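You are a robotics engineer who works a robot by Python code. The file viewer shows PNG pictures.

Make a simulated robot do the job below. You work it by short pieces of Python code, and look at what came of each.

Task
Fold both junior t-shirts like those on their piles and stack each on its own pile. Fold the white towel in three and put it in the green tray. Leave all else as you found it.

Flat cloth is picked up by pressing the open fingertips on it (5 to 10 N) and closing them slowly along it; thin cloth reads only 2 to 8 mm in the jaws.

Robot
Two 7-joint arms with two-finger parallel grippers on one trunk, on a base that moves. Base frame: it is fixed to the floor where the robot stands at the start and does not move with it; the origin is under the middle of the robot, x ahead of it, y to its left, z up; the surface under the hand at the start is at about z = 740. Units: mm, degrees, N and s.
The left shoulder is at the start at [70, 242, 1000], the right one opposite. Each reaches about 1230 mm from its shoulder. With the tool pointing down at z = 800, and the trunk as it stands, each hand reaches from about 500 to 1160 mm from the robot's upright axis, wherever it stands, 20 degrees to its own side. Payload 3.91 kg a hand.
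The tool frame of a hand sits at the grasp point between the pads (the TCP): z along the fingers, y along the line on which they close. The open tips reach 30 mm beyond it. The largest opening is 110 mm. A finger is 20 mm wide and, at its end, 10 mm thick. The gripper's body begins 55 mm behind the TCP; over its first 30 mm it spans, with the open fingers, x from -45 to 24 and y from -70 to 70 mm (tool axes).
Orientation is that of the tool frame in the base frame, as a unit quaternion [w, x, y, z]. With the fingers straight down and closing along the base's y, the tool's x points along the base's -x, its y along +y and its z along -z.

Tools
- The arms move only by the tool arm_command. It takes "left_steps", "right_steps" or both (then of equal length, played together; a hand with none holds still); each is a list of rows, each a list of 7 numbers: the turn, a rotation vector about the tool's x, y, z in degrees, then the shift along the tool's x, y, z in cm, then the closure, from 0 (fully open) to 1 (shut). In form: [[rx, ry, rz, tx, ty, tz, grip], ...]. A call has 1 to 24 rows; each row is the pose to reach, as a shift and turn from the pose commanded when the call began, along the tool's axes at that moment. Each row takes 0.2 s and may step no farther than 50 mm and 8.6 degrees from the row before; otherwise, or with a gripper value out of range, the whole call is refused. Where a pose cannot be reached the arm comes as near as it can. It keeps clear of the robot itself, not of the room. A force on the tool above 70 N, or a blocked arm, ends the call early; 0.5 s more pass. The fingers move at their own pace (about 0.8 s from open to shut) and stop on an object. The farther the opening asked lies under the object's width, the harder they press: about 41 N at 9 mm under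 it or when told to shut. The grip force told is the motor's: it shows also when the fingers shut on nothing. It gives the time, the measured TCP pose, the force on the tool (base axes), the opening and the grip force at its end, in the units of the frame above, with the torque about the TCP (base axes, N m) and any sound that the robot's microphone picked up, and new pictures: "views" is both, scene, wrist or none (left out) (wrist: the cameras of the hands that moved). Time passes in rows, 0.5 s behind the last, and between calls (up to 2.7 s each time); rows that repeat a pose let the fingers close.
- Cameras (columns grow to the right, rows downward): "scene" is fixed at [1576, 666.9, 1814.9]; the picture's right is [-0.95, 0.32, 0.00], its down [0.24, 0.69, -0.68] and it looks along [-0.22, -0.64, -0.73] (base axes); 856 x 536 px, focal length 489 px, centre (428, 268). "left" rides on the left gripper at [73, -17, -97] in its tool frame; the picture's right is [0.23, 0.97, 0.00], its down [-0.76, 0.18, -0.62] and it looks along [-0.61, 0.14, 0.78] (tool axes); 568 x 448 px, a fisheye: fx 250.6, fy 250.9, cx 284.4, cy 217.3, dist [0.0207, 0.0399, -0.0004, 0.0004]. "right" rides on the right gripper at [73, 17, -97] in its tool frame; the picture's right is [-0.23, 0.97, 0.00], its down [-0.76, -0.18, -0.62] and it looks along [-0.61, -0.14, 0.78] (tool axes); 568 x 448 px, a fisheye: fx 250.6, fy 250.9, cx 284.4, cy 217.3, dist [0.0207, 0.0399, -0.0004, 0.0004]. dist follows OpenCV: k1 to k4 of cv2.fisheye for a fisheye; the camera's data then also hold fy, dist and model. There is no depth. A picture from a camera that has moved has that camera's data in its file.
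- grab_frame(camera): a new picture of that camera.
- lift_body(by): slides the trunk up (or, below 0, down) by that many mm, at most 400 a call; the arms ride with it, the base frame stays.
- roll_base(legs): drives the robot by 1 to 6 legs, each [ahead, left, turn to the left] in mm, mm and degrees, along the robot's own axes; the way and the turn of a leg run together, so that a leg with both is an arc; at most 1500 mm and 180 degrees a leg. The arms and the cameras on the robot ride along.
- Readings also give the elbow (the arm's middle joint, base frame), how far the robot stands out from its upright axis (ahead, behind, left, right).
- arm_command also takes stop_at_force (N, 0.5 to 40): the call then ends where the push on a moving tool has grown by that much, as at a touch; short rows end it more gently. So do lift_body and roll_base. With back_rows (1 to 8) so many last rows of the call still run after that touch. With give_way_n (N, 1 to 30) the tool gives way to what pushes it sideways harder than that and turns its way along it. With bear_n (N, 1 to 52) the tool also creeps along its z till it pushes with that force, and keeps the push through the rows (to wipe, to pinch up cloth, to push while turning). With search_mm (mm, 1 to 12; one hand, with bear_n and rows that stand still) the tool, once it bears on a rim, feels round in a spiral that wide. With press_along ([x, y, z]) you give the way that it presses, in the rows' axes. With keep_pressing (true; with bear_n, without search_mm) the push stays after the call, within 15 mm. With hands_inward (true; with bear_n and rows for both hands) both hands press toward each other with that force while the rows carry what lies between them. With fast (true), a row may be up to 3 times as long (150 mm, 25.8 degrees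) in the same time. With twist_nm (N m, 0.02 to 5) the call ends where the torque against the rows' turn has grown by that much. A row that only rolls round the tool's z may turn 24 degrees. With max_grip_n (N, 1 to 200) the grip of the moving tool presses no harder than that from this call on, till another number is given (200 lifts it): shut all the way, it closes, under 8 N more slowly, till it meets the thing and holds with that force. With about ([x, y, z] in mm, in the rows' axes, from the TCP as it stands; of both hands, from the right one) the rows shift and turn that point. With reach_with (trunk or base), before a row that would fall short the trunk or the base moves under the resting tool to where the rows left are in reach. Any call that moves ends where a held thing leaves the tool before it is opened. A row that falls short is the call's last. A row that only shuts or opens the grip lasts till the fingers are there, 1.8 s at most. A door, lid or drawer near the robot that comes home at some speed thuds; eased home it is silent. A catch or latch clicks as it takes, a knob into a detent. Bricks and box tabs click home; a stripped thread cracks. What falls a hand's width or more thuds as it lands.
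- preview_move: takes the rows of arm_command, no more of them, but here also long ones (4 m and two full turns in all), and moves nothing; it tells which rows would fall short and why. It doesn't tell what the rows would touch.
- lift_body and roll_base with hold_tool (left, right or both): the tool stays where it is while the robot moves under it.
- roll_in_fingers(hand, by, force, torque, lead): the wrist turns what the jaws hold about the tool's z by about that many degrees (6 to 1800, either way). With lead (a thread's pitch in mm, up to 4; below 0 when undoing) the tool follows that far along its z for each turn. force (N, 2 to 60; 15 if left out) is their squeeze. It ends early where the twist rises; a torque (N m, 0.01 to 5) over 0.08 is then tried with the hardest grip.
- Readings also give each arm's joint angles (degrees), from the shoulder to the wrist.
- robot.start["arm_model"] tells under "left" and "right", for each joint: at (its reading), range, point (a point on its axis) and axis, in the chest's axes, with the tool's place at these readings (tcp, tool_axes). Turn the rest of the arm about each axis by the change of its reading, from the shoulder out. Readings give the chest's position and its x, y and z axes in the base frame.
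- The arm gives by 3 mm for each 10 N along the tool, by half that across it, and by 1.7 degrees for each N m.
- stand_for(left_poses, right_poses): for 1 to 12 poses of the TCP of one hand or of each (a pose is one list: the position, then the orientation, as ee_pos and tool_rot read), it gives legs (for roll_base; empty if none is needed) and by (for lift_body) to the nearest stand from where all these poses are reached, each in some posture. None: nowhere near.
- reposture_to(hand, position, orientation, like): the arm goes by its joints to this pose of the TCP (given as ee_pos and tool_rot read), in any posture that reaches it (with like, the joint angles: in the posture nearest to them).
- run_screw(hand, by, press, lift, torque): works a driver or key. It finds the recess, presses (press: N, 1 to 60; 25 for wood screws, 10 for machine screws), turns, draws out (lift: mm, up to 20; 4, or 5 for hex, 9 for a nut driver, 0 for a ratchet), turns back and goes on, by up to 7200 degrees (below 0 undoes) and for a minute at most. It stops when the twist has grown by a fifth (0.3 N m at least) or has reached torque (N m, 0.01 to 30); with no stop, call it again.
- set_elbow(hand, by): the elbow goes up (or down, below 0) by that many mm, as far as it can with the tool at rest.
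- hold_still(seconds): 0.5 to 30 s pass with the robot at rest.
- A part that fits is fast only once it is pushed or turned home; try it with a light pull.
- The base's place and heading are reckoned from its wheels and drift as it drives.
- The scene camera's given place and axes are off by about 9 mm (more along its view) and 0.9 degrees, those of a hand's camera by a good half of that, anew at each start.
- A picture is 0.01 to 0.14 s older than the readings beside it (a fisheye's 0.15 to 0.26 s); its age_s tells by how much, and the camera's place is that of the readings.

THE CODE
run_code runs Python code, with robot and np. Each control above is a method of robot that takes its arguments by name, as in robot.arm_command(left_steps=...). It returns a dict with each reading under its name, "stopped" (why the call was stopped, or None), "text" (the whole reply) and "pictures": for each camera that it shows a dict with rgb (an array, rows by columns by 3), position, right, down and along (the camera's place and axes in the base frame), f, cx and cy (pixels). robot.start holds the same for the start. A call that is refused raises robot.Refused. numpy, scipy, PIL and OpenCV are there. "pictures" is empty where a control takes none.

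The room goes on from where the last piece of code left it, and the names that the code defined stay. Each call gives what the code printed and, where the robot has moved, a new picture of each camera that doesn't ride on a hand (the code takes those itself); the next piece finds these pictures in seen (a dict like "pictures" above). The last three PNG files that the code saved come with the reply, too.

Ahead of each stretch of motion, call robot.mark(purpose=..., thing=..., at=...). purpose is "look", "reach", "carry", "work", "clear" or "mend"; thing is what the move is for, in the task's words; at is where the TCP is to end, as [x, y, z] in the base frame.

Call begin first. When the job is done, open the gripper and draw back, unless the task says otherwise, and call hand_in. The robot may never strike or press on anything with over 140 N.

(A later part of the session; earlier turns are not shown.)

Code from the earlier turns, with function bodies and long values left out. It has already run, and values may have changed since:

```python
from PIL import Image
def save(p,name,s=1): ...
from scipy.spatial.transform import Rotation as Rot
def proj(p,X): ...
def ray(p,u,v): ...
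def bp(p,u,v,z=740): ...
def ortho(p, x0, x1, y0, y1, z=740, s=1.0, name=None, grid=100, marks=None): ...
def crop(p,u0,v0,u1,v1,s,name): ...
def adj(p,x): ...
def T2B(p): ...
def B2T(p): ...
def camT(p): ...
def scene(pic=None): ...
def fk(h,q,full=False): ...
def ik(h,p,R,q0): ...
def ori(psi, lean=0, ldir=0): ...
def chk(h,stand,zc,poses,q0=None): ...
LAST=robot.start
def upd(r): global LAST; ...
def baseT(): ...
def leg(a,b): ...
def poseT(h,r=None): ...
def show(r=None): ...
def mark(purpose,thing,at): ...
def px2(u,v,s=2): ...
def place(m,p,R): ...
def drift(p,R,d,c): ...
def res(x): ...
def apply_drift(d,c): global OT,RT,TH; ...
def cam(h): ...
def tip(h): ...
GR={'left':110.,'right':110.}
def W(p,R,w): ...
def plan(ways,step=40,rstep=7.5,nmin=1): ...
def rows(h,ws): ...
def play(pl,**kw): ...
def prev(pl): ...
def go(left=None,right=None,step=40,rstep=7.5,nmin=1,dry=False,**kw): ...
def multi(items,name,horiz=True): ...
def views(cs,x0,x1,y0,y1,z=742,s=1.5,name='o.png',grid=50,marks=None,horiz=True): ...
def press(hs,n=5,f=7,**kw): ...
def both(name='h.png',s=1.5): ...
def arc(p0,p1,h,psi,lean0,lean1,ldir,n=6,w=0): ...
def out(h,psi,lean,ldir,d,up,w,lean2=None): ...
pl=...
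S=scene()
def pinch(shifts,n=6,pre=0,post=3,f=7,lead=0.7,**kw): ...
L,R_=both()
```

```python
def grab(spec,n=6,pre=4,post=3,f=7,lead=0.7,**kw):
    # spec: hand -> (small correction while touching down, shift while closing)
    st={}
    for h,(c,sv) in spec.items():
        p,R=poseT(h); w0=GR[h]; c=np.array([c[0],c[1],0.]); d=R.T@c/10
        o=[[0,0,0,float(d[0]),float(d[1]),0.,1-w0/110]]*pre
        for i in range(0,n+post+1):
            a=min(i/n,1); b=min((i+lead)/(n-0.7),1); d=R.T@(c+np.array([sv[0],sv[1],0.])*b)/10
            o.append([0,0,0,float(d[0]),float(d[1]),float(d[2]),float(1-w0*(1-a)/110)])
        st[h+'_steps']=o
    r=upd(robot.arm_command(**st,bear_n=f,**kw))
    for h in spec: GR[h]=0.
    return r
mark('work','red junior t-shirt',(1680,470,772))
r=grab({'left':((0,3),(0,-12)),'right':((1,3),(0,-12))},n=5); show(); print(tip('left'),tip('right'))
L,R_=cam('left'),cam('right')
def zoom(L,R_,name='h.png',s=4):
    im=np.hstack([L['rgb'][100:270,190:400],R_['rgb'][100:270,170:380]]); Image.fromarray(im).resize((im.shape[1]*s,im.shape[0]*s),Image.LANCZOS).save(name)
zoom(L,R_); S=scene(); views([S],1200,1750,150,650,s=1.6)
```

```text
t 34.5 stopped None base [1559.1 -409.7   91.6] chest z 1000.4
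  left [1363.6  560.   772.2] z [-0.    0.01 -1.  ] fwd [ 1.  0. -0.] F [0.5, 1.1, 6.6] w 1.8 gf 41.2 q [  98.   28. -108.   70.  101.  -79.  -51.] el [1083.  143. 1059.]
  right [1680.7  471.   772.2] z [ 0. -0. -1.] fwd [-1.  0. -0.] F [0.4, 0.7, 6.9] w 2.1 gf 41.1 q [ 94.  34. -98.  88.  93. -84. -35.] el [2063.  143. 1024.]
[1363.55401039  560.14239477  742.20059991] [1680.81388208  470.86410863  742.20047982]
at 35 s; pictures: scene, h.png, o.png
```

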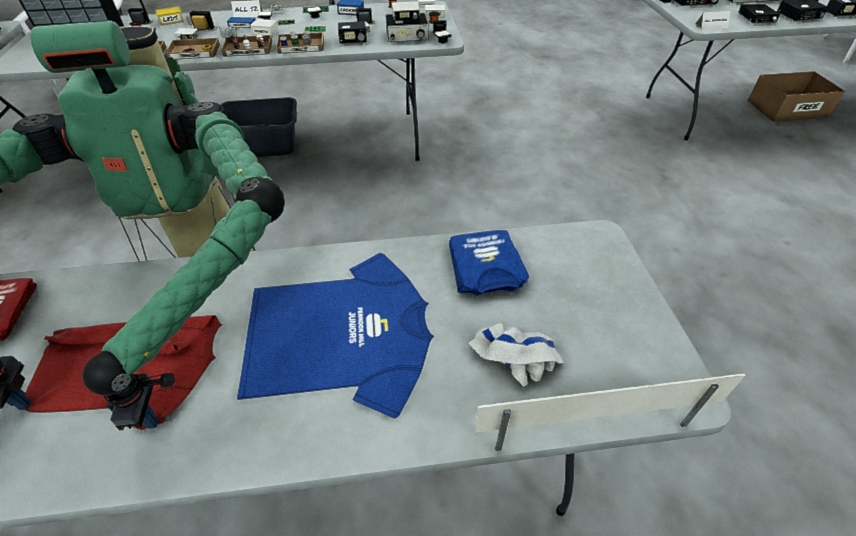

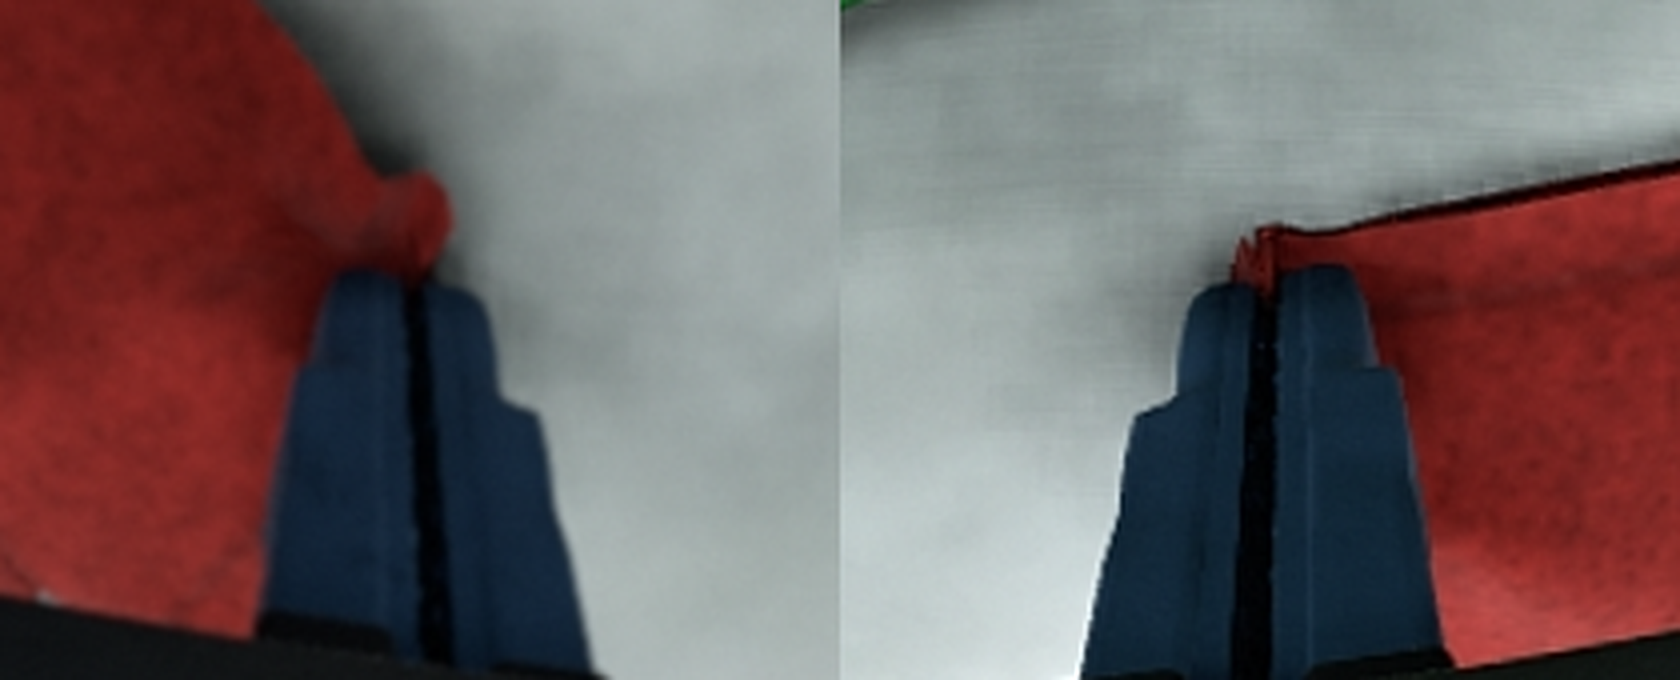

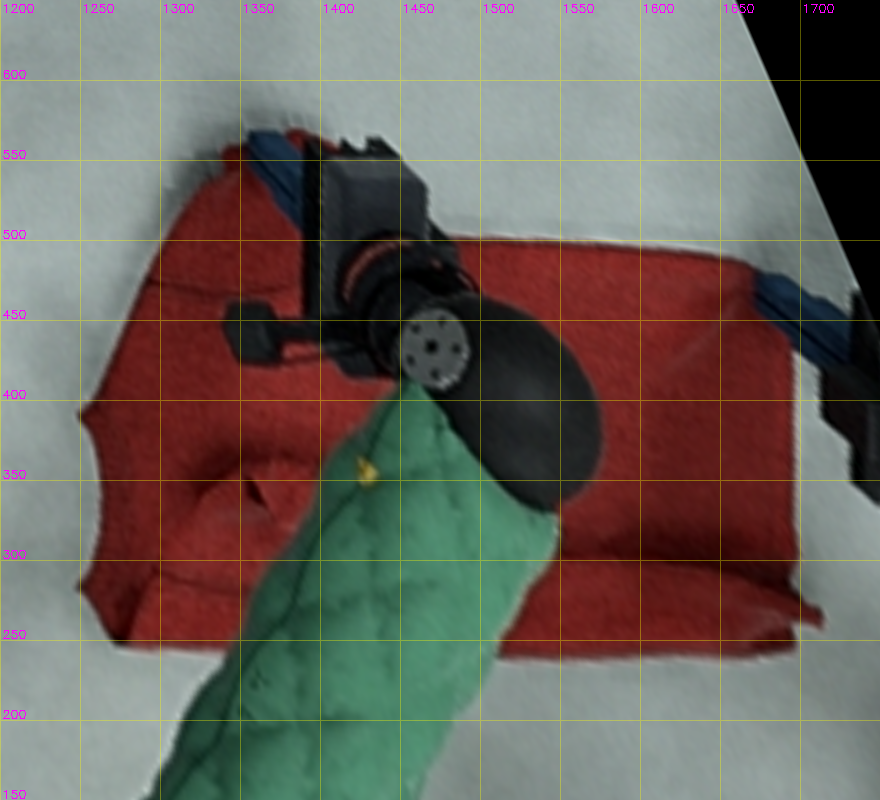

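```python
wl=arc(tip('left'),(1364,292,771),100,0,0,45,-90); wr=arc(tip('right'),(1680,373,761),36,180,0,45,-90)
go(wl,wr,step=28,dry=True)
mark('work','red junior t-shirt',(1680,352,781))
r=go(wl,wr,step=28); show(); print(tip('left'),tip('right'))
L,R_=both(); S=scene(); views([S],1200,1750,150,650,s=1.6)
```

```text
14 rows; every row is in reach
t 37.8 stopped None base [1559.1 -409.6   91.6] chest z 998.5
  left [1364.6  270.2  790.9] z [ 0.    0.7  -0.72] fwd [1. 0. 0.] F [-0.1, 0.0, -0.2] w 1.8 gf 40.8 q [ 104.   52. -115.  134.   40.  -71.    4.] el [ 9.020e+02 -1.000e+00  1.074e+03]
  right [1679.7  351.   779.1] z [-0.    0.71 -0.71] fwd [-1.   -0.01  0.  ] F [-0.1, -0.1, -0.2] w 2.1 gf 40.6 q [  94.   46. -104.  124.   39.  -75.    0.] el [2155.   79. 1015.]
[1364.56969608  291.1198549   769.44403128] [1679.58717609  372.19357873  757.91610059]
at 38 s; pictures: scene, h.png, o.png
```

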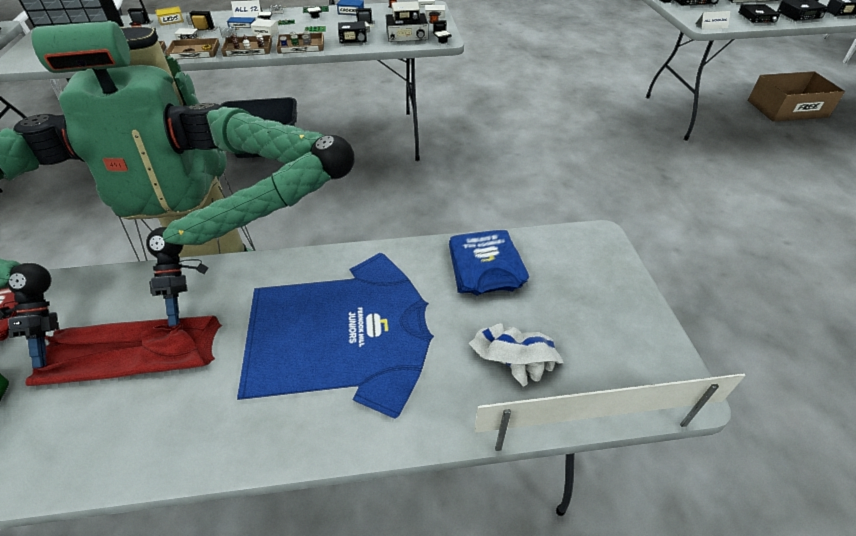

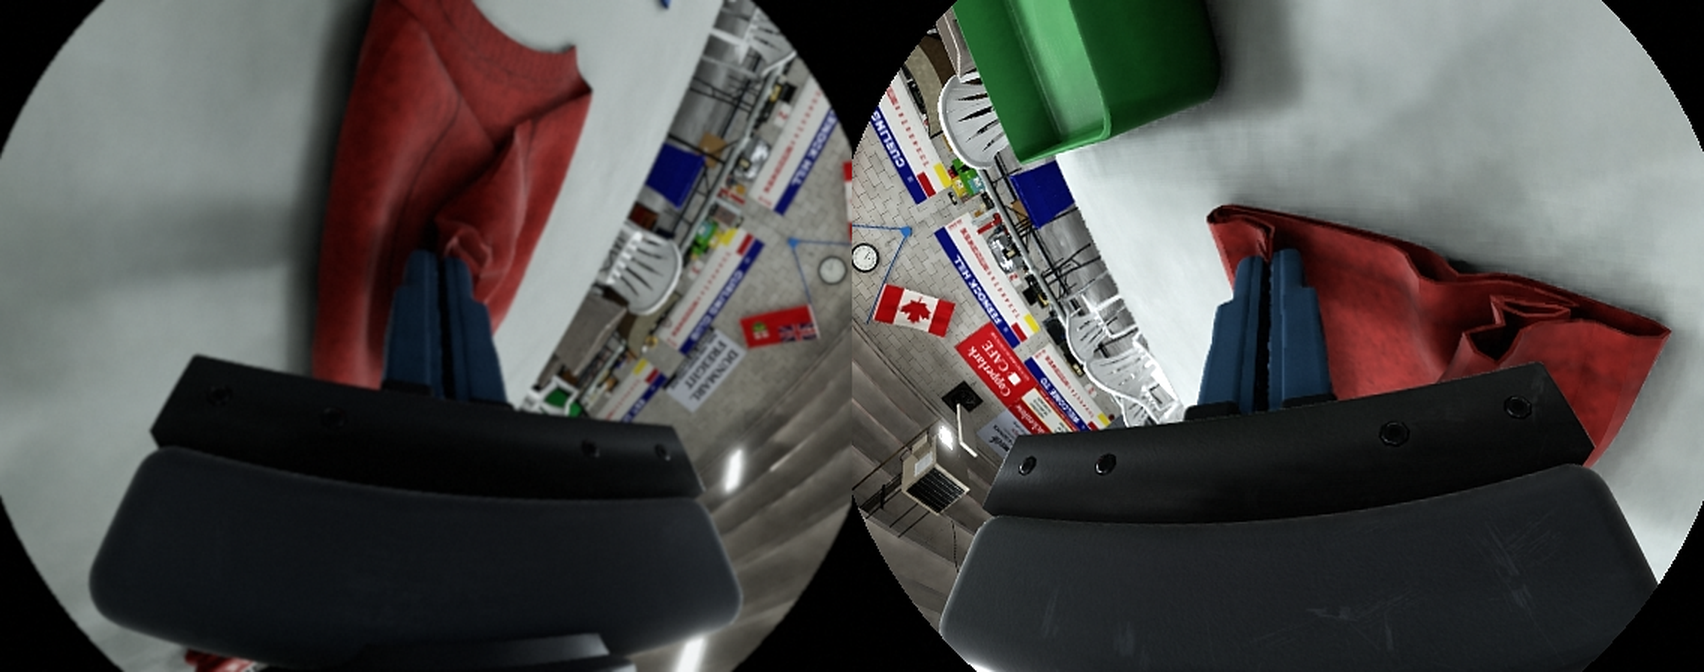

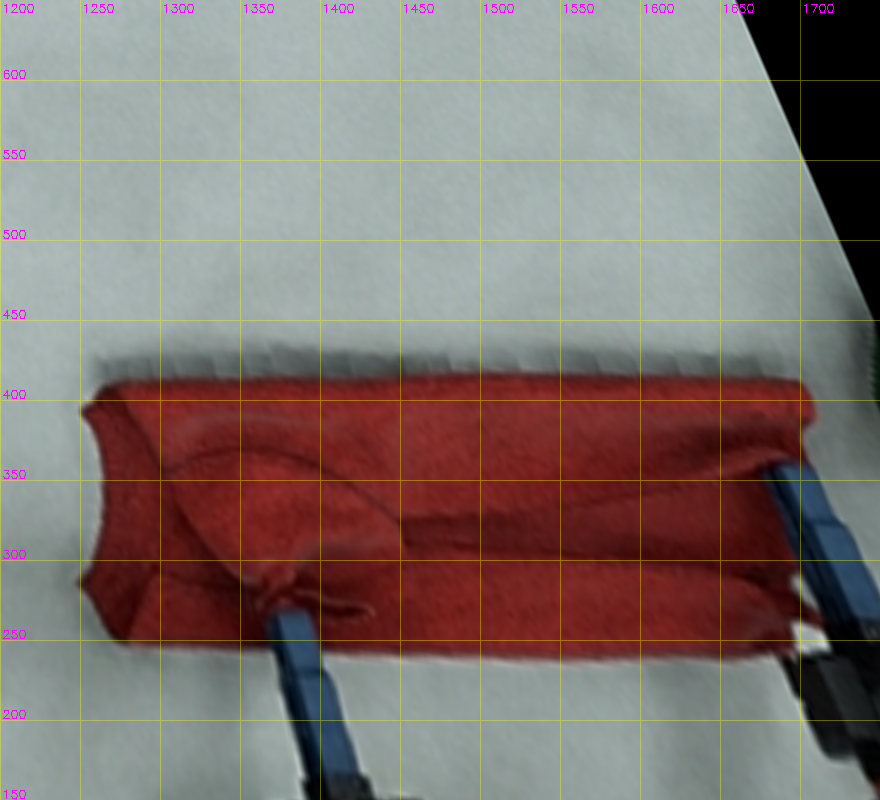

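```python
def letgo(hs,lean,ldir):
    return {h:[out(h,ps,lean,ldir,0,2,10),out(h,ps,lean,ldir,2,6,17),out(h,ps,lean,ldir,9,11,21),out(h,ps,lean,ldir,20,20,24),out(h,ps,lean-6,ldir,32,38,27),out(h,ps,lean-13,ldir,42,62,27)] for h,ps in hs}
mark('clear','red junior t-shirt',(1680,300,890))
pl=letgo((('left',0),('right',180)),45,-90)
pl['left']+=[W((1375,250,855),ori(-3,25,-90),27),W((1395,262,875),ori(-8,19,-90),27),W((1420,280,890),ori(-14,14,-90),27)]
pl['right']+=[W((1683,322,838),ori(180,25,-90),27),W((1686,310,845),ori(180,18,-90),27),W((1688,300,845),ori(180,11,-90),27)]
r=play(pl); show()
L,R_=both(); S=scene(); views([S,R_],1200,1750,150,500,s=1.5,z=746)
```

```text
t 40.9 stopped None base [1559.2 -409.5   91.6] chest z 999.0
  left [1420.4  273.1  917.7] z [-0.01  0.25 -0.97] fwd [ 0.97 -0.23 -0.07] F [-0.3, 0.1, 0.0] w 27.3 gf 0.1 q [ 116.   43. -107.  121.   92.  -78.  -29.] el [ 961.   30. 1171.]
  right [1688.9  295.4  872.4] z [-0.    0.2  -0.98] fwd [-1.    0.01  0.  ] F [0.4, 0.1, 0.1] w 26.9 gf 0.0 q [102.  47. -97. 119.  87. -84. -16.] el [2157.   70. 1078.]
at 41 s; pictures: scene, h.png, o.png
```

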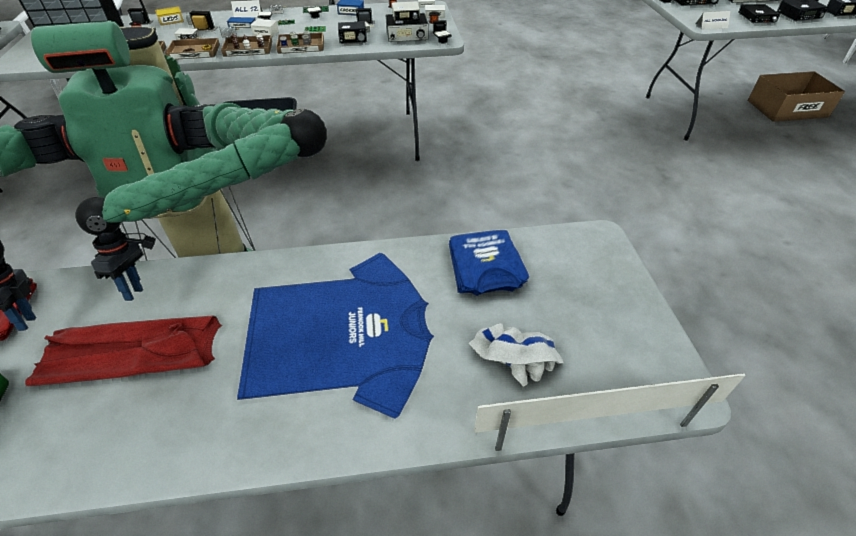

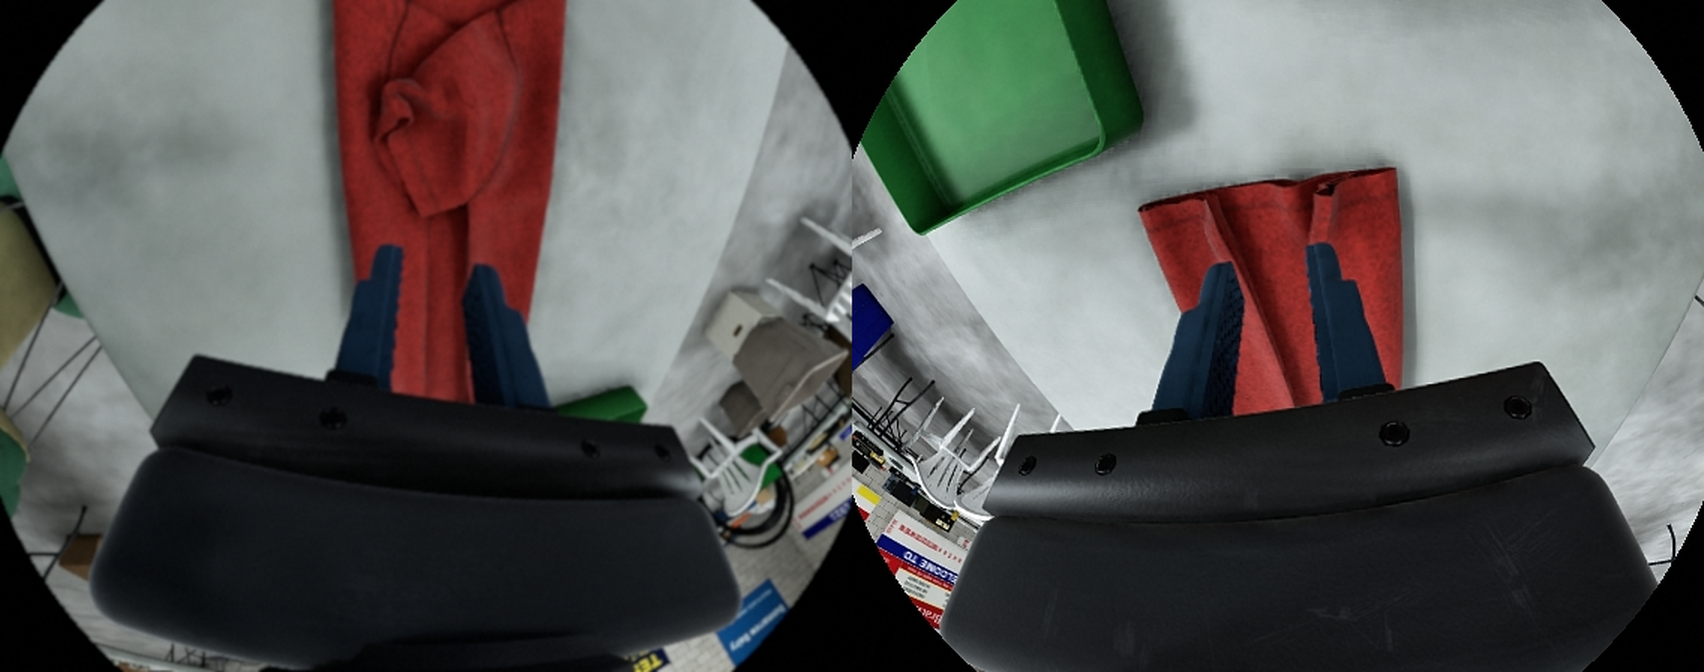

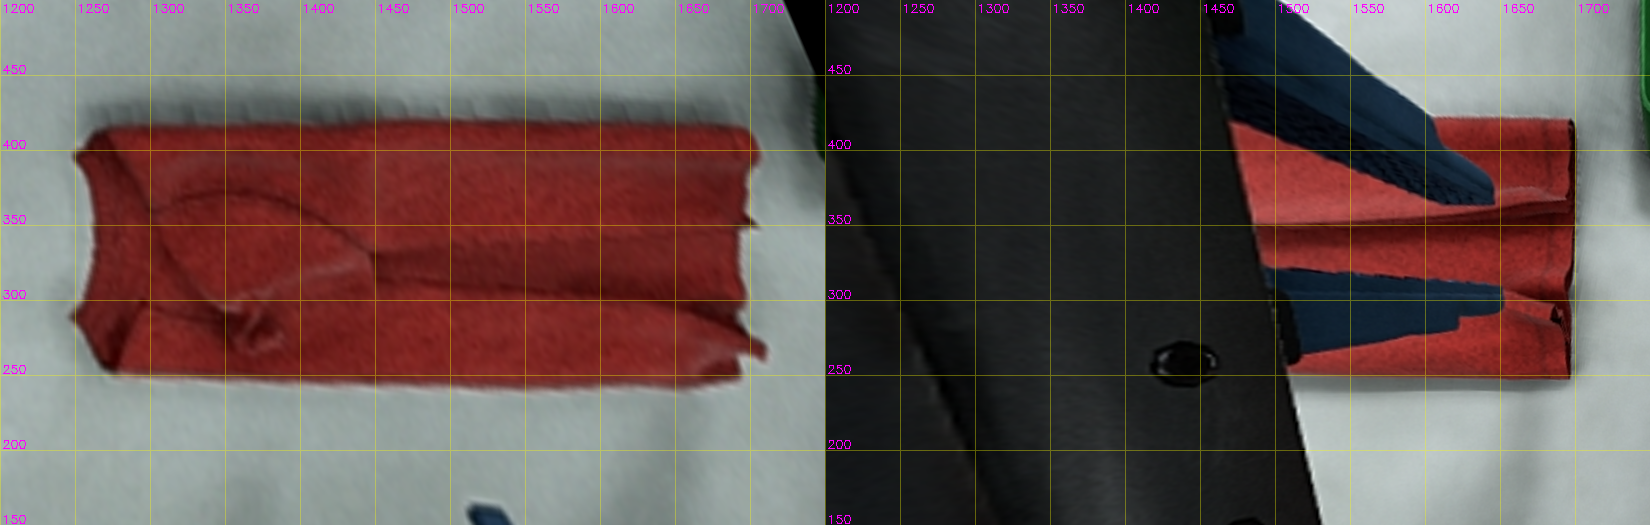

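```python
crop(L,210,0,390,170,5,'c1.png'); crop(R_,170,90,390,200,5,'c2.png')
views([S,L],1280,1480,220,420,s=3.5,z=758,grid=20)
```

```text
at 41 s; pictures: c1.png, c2.png, o.png
```

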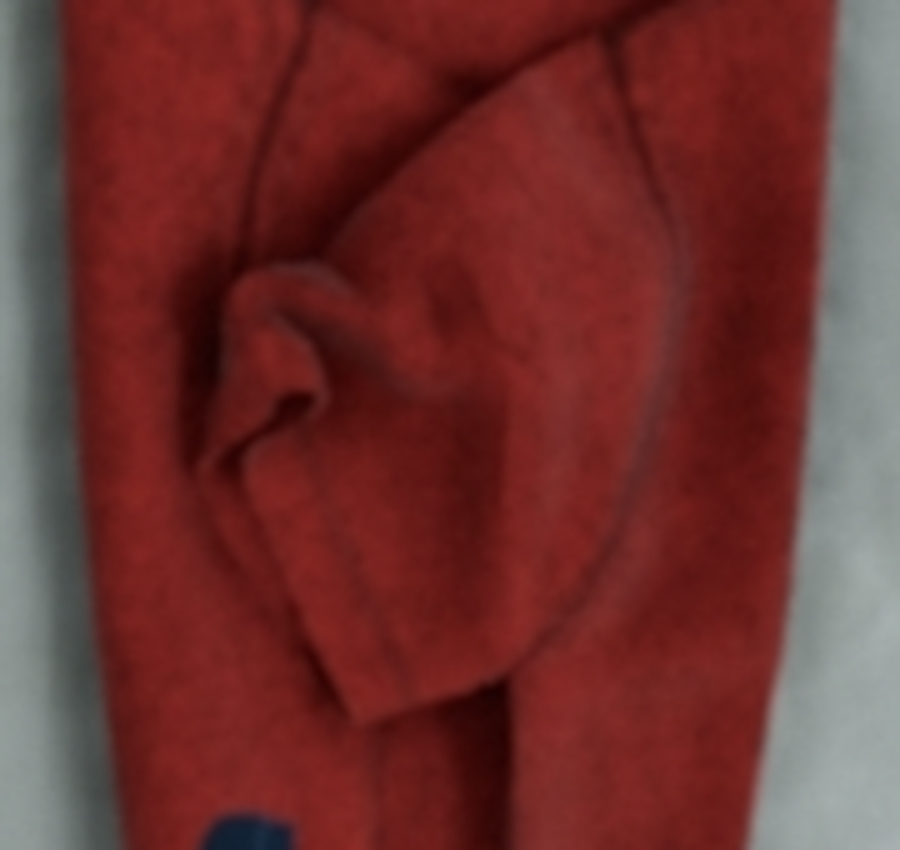

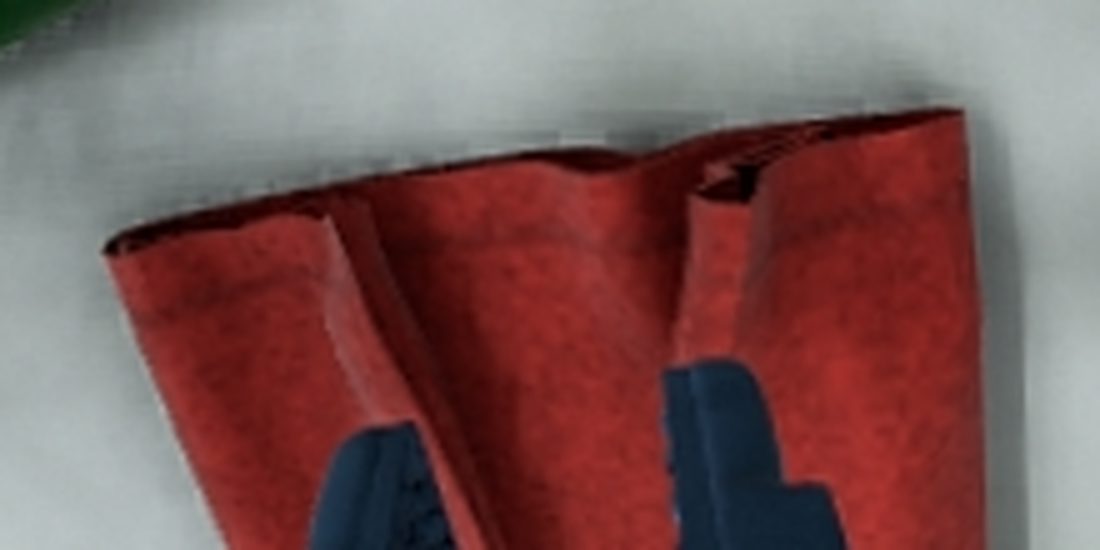

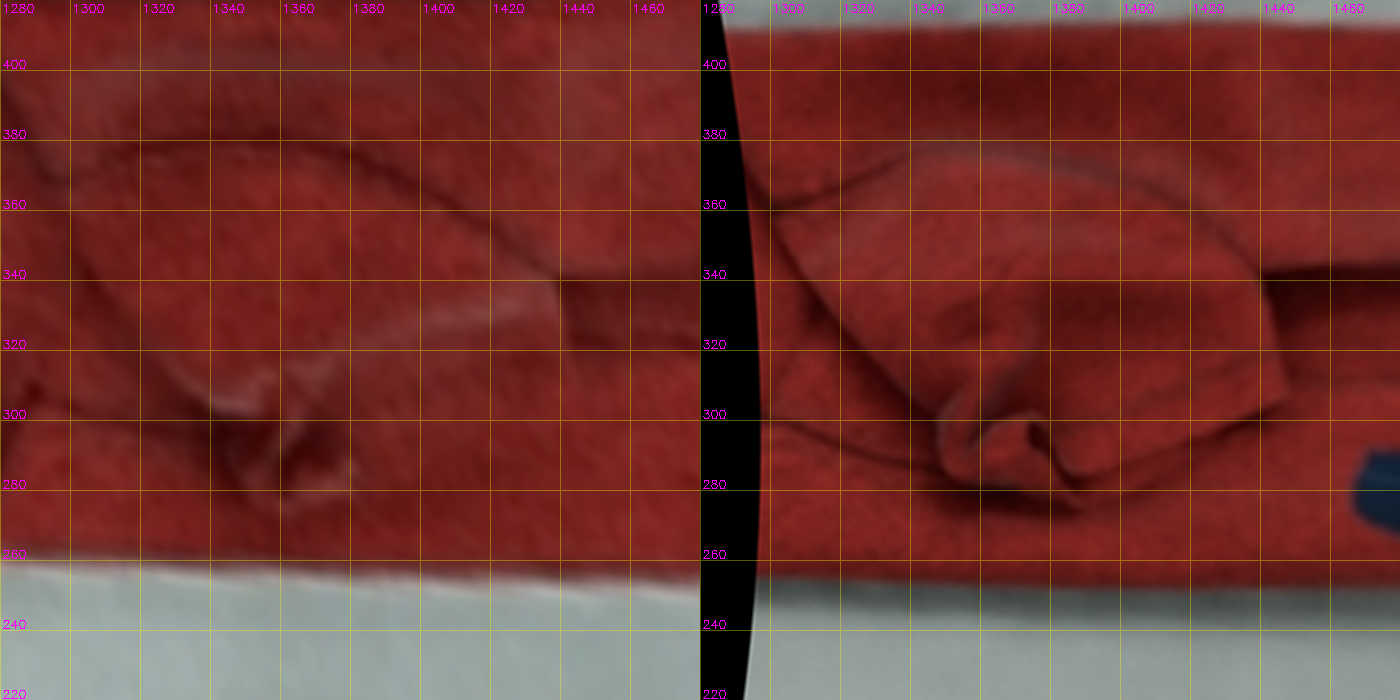

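```python
mark('work','red junior t-shirt',(1683,290,775))
r=go(left=[W((1372,322,805),ori(0),4),W((1368,325,755),ori(0),4)],right=[W((1684,263,795),ori(180),4),W((1683,260,751),ori(180),4)],step=35); show()
def iron(spec,w1,n=6,pre=4,f=3):
    st={}
    for h,dv in spec.items():
        p,R=poseT(h); w0=GR[h]; o=[[0,0,0,0,0,0,1-w0/110]]*pre
        for i in range(0,n+2):
            a=min(i/n,1); b=min((i+0.5)/n,1); d=R.T@np.array([dv[0],dv[1],0.])*(w1-w0)/2*b/10
            o.append([0,0,0,float(d[0]),float(d[1]),float(d[2]),float(1-(w0+(w1-w0)*a)/110)])
        st[h+'_steps']=o
    r=upd(robot.arm_command(**st,bear_n=f))
    for h in spec: GR[h]=w1
    return r
r=iron({'left':(0,-1),'right':(0,1)},60); show(); print(tip('left'),tip('right'))
L,R_=both()
```

```text
t 43.9 stopped None base [1559.1 -409.7   91.6] chest z 998.1
  left [1368.9  324.5  786.5] z [ 0.  0. -1.] fwd [ 1. -0.  0.] F [-0.1, 0.1, 0.0] w 3.5 gf 0.1 q [ 106.   43. -112.  110.   97.  -75.  -28.] el [ 958.   51. 1101.]
  right [1682.5  258.3  782.4] z [ 0.   -0.01 -1.  ] fwd [-1. -0. -0.] F [-0.2, 0.2, 0.2] w 3.5 gf 0.0 q [  96.   46. -100.  119.   91.  -83.  -16.] el [2150.   82. 1038.]
t 46.6 stopped None base [1559.1 -409.7   91.6] chest z 998.2
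  left [1368.4  296.3  777.7] z [ 0.01  0.   -1.  ] fwd [ 1.   -0.    0.01] F [0.7, 1.2, 2.8] w 60.2 gf 0.0 q [ 106.   45. -112.  114.   95.  -75.  -26.] el [ 947.   42. 1095.]
  right [1682.8  286.6  775. ] z [ 0. -0. -1.] fwd [-1. -0. -0.] F [-0.4, -0.6, 2.6] w 60.2 gf 0.1 q [  96.   44. -100.  115.   91.  -83.  -18.] el [2143.   89. 1032.]
[1368.5872634   296.47106236  747.70077971] [1682.89843583  286.51498312  745.00030002]
at 47 s; pictures: scene, h.png
```

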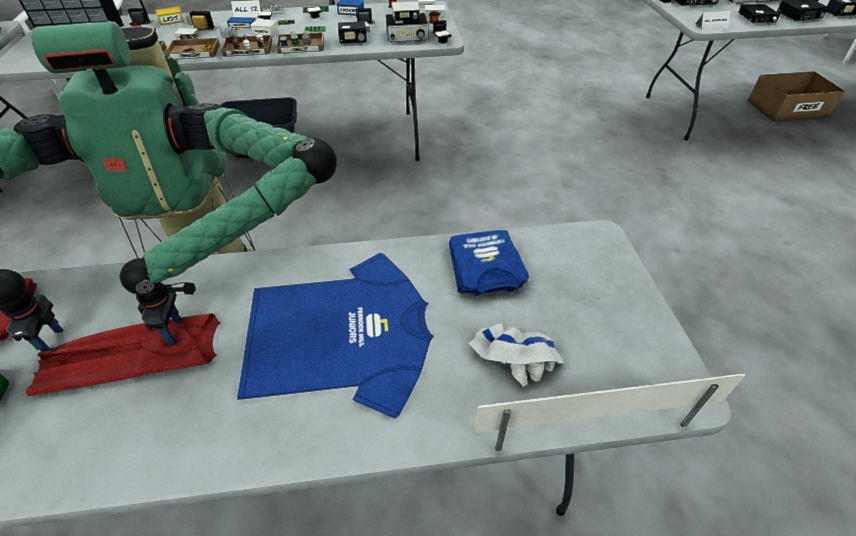

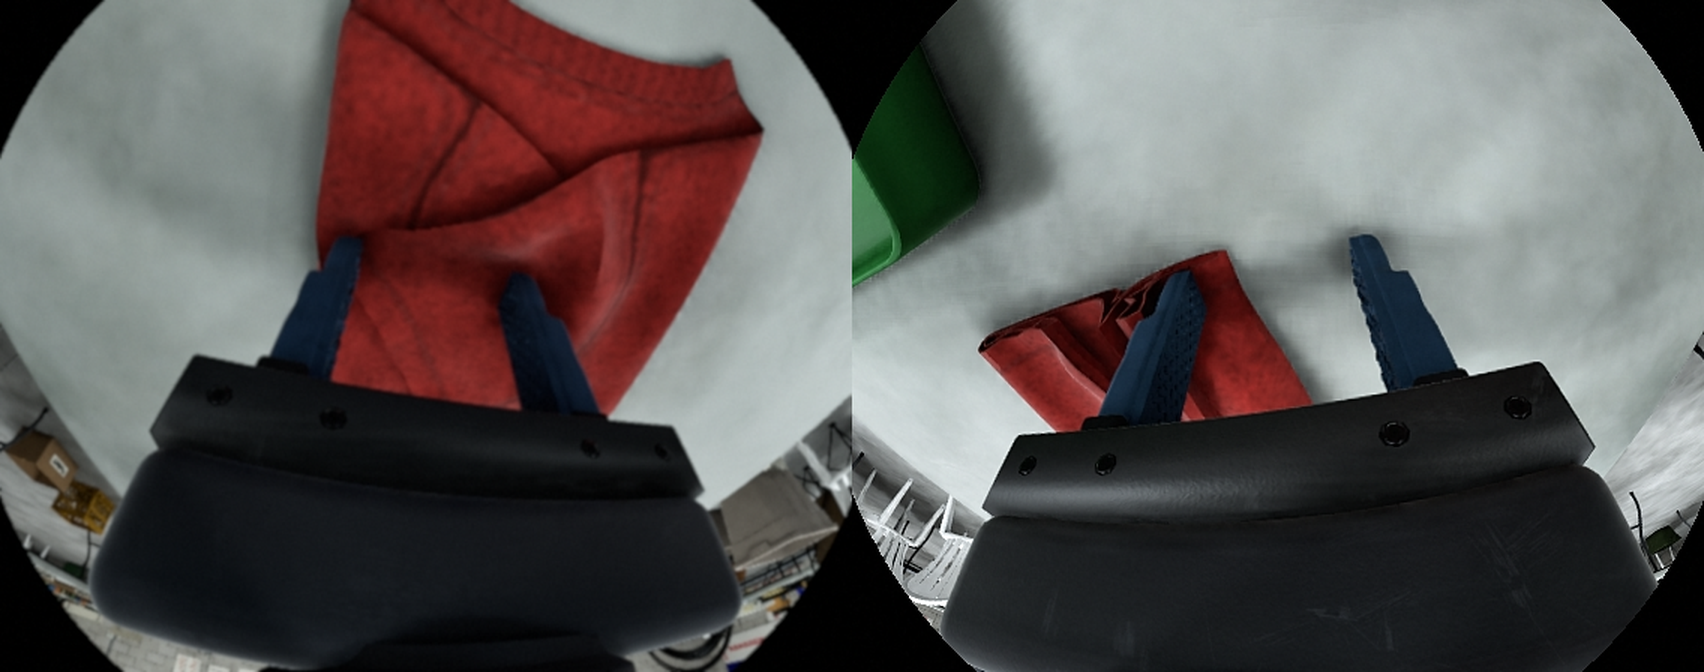

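```python
S=scene(); views([S,R_],1200,1750,150,500,s=1.5,z=746); crop(R_,70,140,330,300,5,'c2.png')
```

```text
at 47 s; pictures: o.png, c2.png
```

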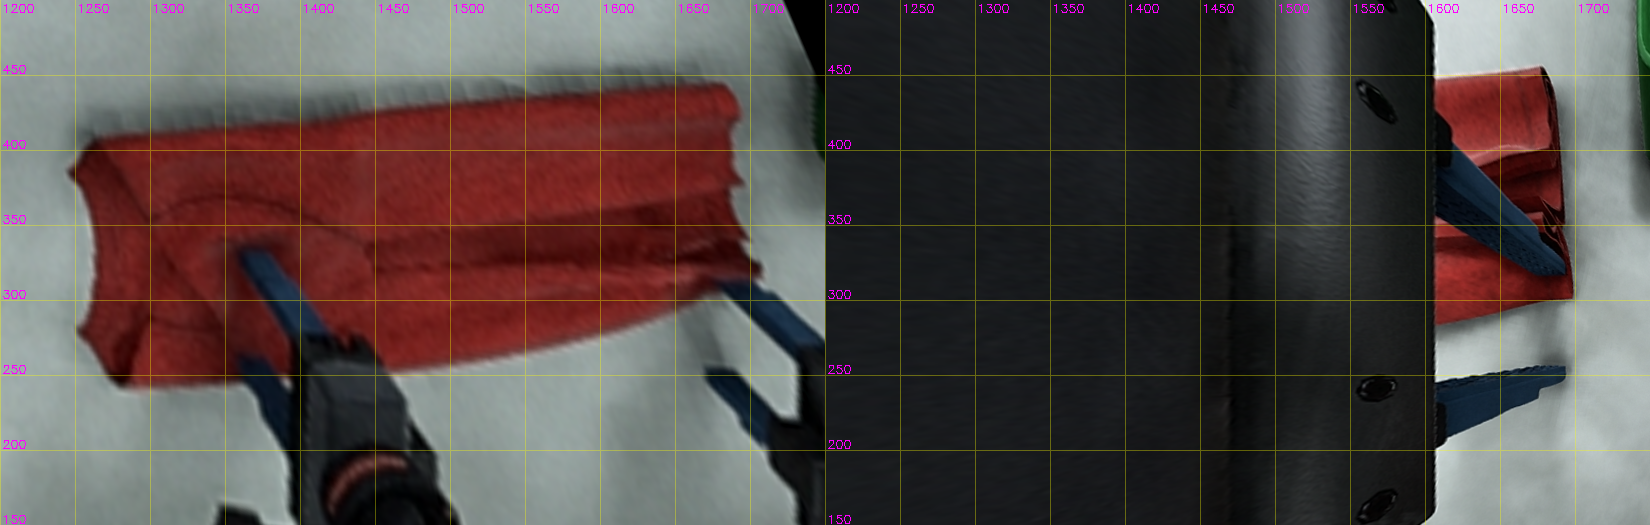

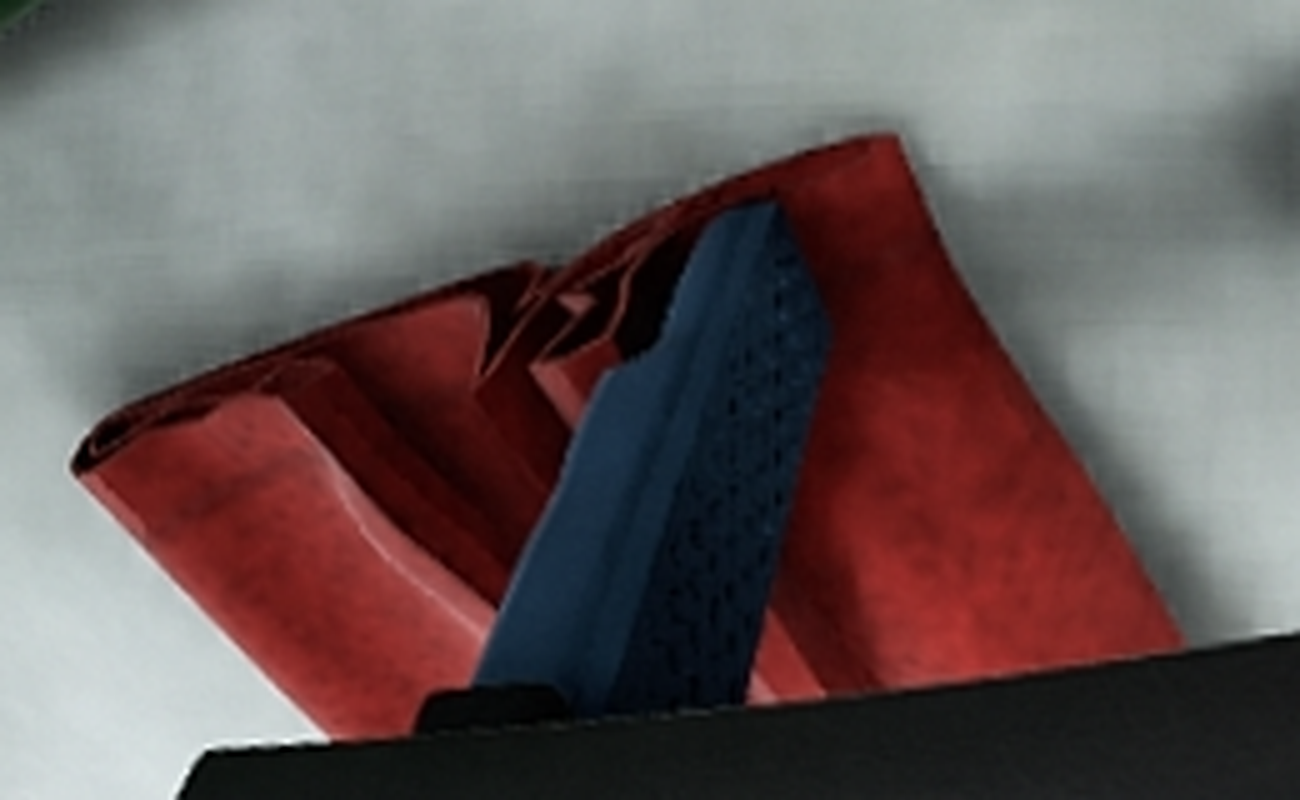

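```python
mark('mend','red junior t-shirt',(1685,222,775))
def slide(spec,n=6,f=3,pre=0):
    st={}
    for h,dv in spec.items():
        p,R=poseT(h); o=[[0,0,0,0,0,0,1-GR[h]/110]]*pre
        for i in range(1,n+1):
            d=R.T@np.array([dv[0],dv[1],0.])*i/n/10
            o.append([0,0,0,float(d[0]),float(d[1]),float(d[2]),float(1-GR[h]/110)])
        st[h+'_steps']=o
    return upd(robot.arm_command(**st,bear_n=f))
r=slide({'right':(2,-64)},n=7); show()
R_=cam('right'); S=scene(); views([S,R_],1200,1750,150,500,s=1.5,z=746); crop(R_,70,140,330,300,5,'c2.png')
```

```text
t 48.5 stopped None base [1559.1 -409.7   91.6] chest z 998.1
  left [1368.3  296.2  777.7] z [ 0.01  0.   -1.  ] fwd [ 1.   -0.    0.01] F [0.4, 0.9, 2.8] w 60.2 gf 0.1 q [ 106.   45. -112.  114.   95.  -75.  -26.] el [ 947.   42. 1095.]
  right [1685.1  222.5  774.2] z [ 0. -0. -1.] fwd [-1. -0. -0.] F [-0.3, 0.6, 1.7] w 60.5 gf 0.5 q [ 95.  47. -99. 124.  89. -84. -12.] el [2162.   73. 1028.]
at 48 s; pictures: scene, o.png, c2.png
```

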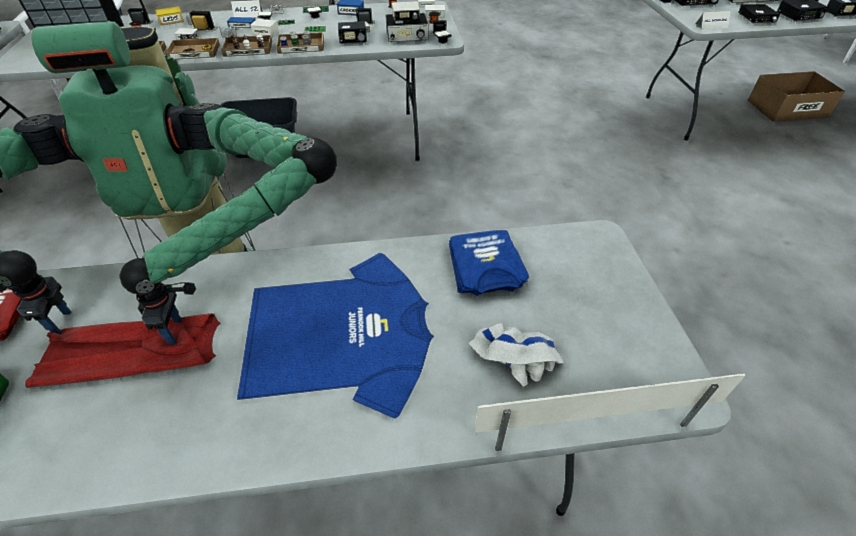

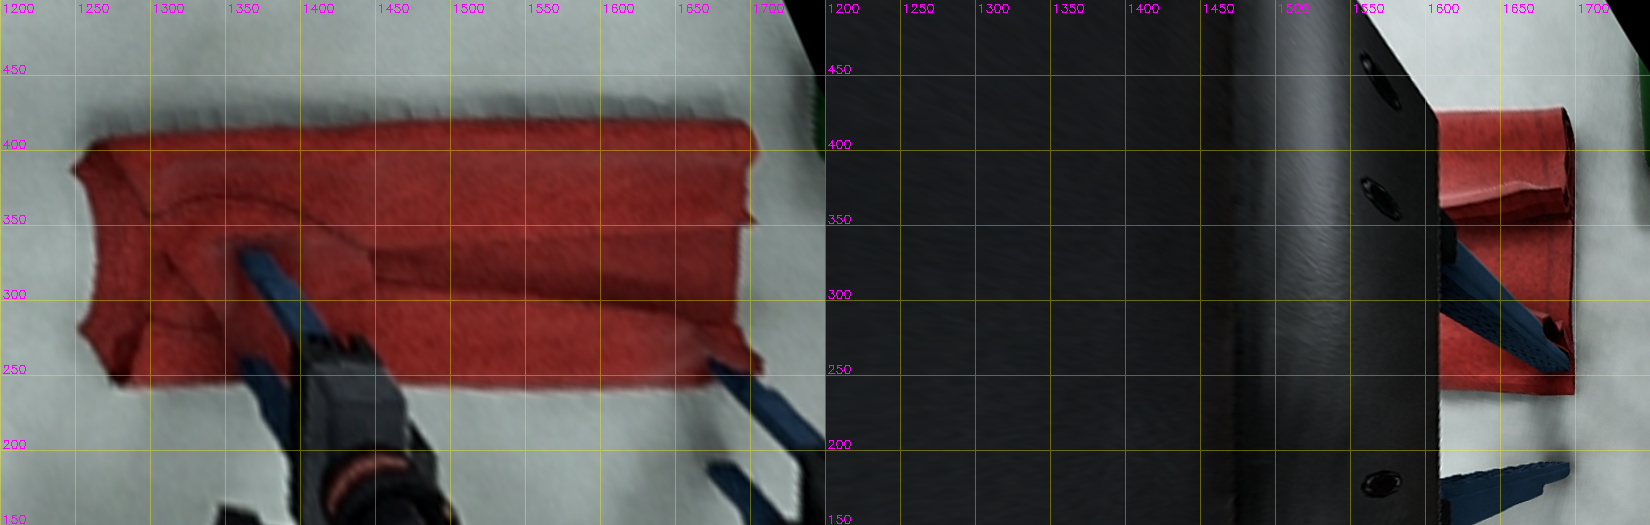

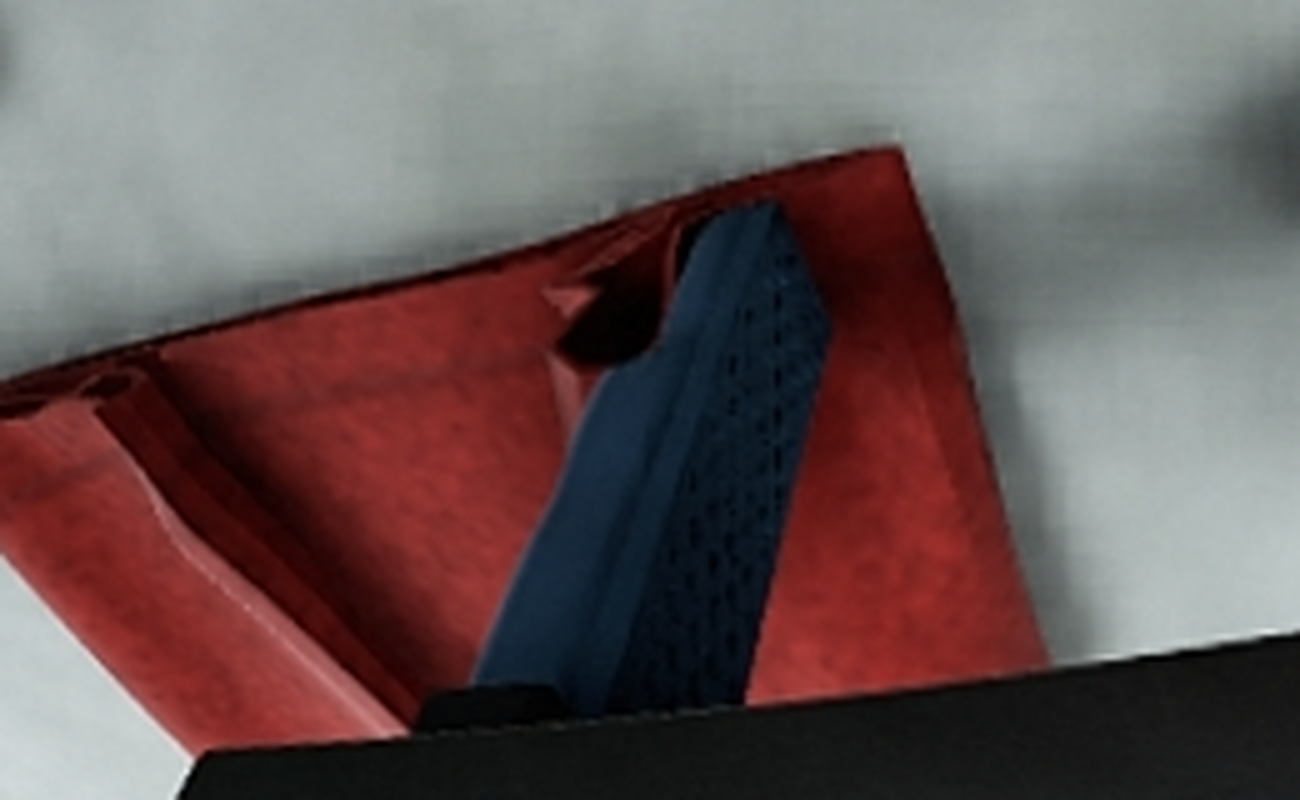

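```python
wl=[W((1368,296,785),ori(0),58),W((1480,275,840),ori(35),45),W((1670,252,795),ori(85),31),W((1681,251,750),ori(90),31)]
wr=[W((1685,225,785),ori(180),58),W((1690,340,835),ori(215),45),W((1682,410,795),ori(265),31),W((1681,413,750),ori(270),31)]
go(wl,wr,dry=True)
go(wl+arc((1668,251,745),(1283,255,768),160,90,0,38,180),wr+arc((1668,413,745),(1283,405,768),160,270,0,38,180),dry=True)
def segd(a0,a1,b0,b1):
    t=np.linspace(0,1,25)[:,None]; A=a0+(a1-a0)*t; B=b0+(b1-b0)*t
    return np.linalg.norm(A[:,None]-B[None],axis=2).min()
def sim(wl,wr,stand=None,zc=None):
    stand=baseT() if stand is None else stand; zc=zc or LAST['chest position'][2]
    Rb=Rot.from_euler('z',stand[2],degrees=True).as_matrix(); c=np.array([stand[0],stand[1],zc])+Rb@[9,0,0]
    q={h:np.array(LAST[h+'_joint angles']) for h in ('left','right')}
    for a,b in zip(wl,wr):
        o={}; s=''
        for h,(p,R,w) in (('left',a),('right',b)):
            q[h],e=ik(h,Rb.T@(p-30*R[:,2]-c),Rb.T@R,q[h]); pts=fk(h,q[h],True)[2]
            o[h]=(Rb@pts[3]+c,Rb@pts[5]+c); s+=f' {h[0]} {p.round()} e{e:.0f} q{q[h].round().astype(int)} elz{o[h][0][2]:.0f}'
        print(s,'gap %.0f'%segd(*o['left'],*o['right']))
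sim(wl+arc((1668,251,745),(1283,255,768),160,90,0,38,180),wr+arc((1668,413,745),(1283,405,768),160,270,0,38,180))
```

```text
14 rows; every row is in reach
28 rows; every row is in reach
 l [1368.  296.  785.] e0 q[ 107   44 -111  112   98  -77  -27] elz1109 r [1685.  225.  785.] e0 q[ 97  47 -98 122  93 -85 -14] elz1044 gap 325
 l [1480.  275.  840.] e0 q[ 112   34 -110  112  105  -77   16] elz1164 r [1690.  340.  835.] e0 q[ 98  43 -95 106  96 -89 -60] elz1058 gap 220
 l [1670.  252.  795.] e0 q[ 111   13 -113  104  107  -69   77] elz1184 r [1682.  410.  795.] e0 q[  94   38  -95   96   94  -88 -116] elz1034 gap 136
 l [1681.  251.  750.] e0 q[ 109   11 -115  104  105  -66   83] elz1163 r [1681.  413.  750.] e0 q[  92   38  -96   95   91  -85 -121] elz1014 gap 133
 l [1642.  251.  829.] e0 q[ 112   20 -111  108  109  -66   80] elz1189 r [1642.  412.  829.] e0 q[  98   32  -96   93   94  -93 -118] elz1063 gap 137
 l [1572.  252.  891.] e0 q[ 114   31 -107  112  112  -66   74] elz1193 r [1572.  411.  891.] e0 q[ 102   23  -96   88   96 -101 -115] elz1106 gap 140
 l [1476.  253.  916.] e0 q[ 114   43 -106  115  115  -67   65] elz1166 r [1476.  409.  916.] e0 q[ 104   11  -97   79   97 -106 -113] elz1128 gap 140
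 l [1379.  254.  899.] e0 q[ 111   55 -106  117  117  -66   54] elz1117 r [1379.  407.  899.] e0 q[ 103   -1 -100   67   97 -110 -113] elz1119 gap 138
 l [1309.  255.  844.] e0 q[ 106   64 -107  116  119  -62   43] elz1068 r [1309.  406.  844.] e0 q[ 100  -12 -104   55   94 -112 -115] elz1082 gap 134
 l [1283.  255.  768.] e0 q[  99   67 -108  114  121  -56   33] elz1028 r [1283.  405.  768.] e0 q[  94  -19 -109   46   91 -113 -118] elz1029 gap 131
at 48 s; pictures: scene
```

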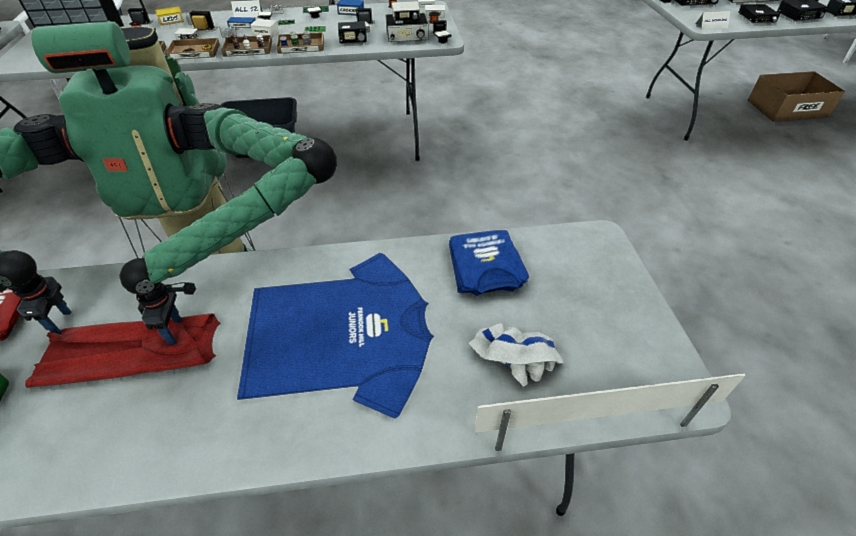

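```python
mark('reach','red junior t-shirt',(1681,413,778))
r=go(wl,wr); show()
L,R_=both()
def foot(h):
    p,R=poseT(h); t=p+30*R[:,2]; return [t+a*R[:,0]+b*GR[h]/2*R[:,1] for a in (-10,10) for b in (-1,1)]
def near(z=746,name='o.png',d=70):
    L,R_=cam('left'),cam('right'); it=[]
    for h,c in (('left',L),('right',R_)):
        t=tip(h); it.append(((c,int(t[0]-d),int(t[0]-d)+2*d,int(t[1]-d),int(t[1]-d)+2*d),dict(z=z,s=350/d,grid=20,marks=foot(h))))
    multi(it,name)
near()
```

```text
t 52.9 stopped None base [1559.1 -409.7   91.6] chest z 999.6
  left [1681.5  250.2  778.2] z [-0.01 -0.   -1.  ] fwd [ 0.  1. -0.] F [0.0, 0.0, 0.0] w 31.1 gf 0.2 q [ 109.   12. -114.  106.  104.  -67.   85.] el [1223.  166. 1163.]
  right [1681.   412.9  779.1] z [-0.   -0.01 -1.  ] fwd [-0.   -1.    0.01] F [0.0, 0.1, 0.6] w 29.4 gf 0.0 q [  92.   38.  -96.   97.   91.  -85. -120.] el [2095.  125. 1016.]
at 53 s; pictures: scene, h.png, o.png
```

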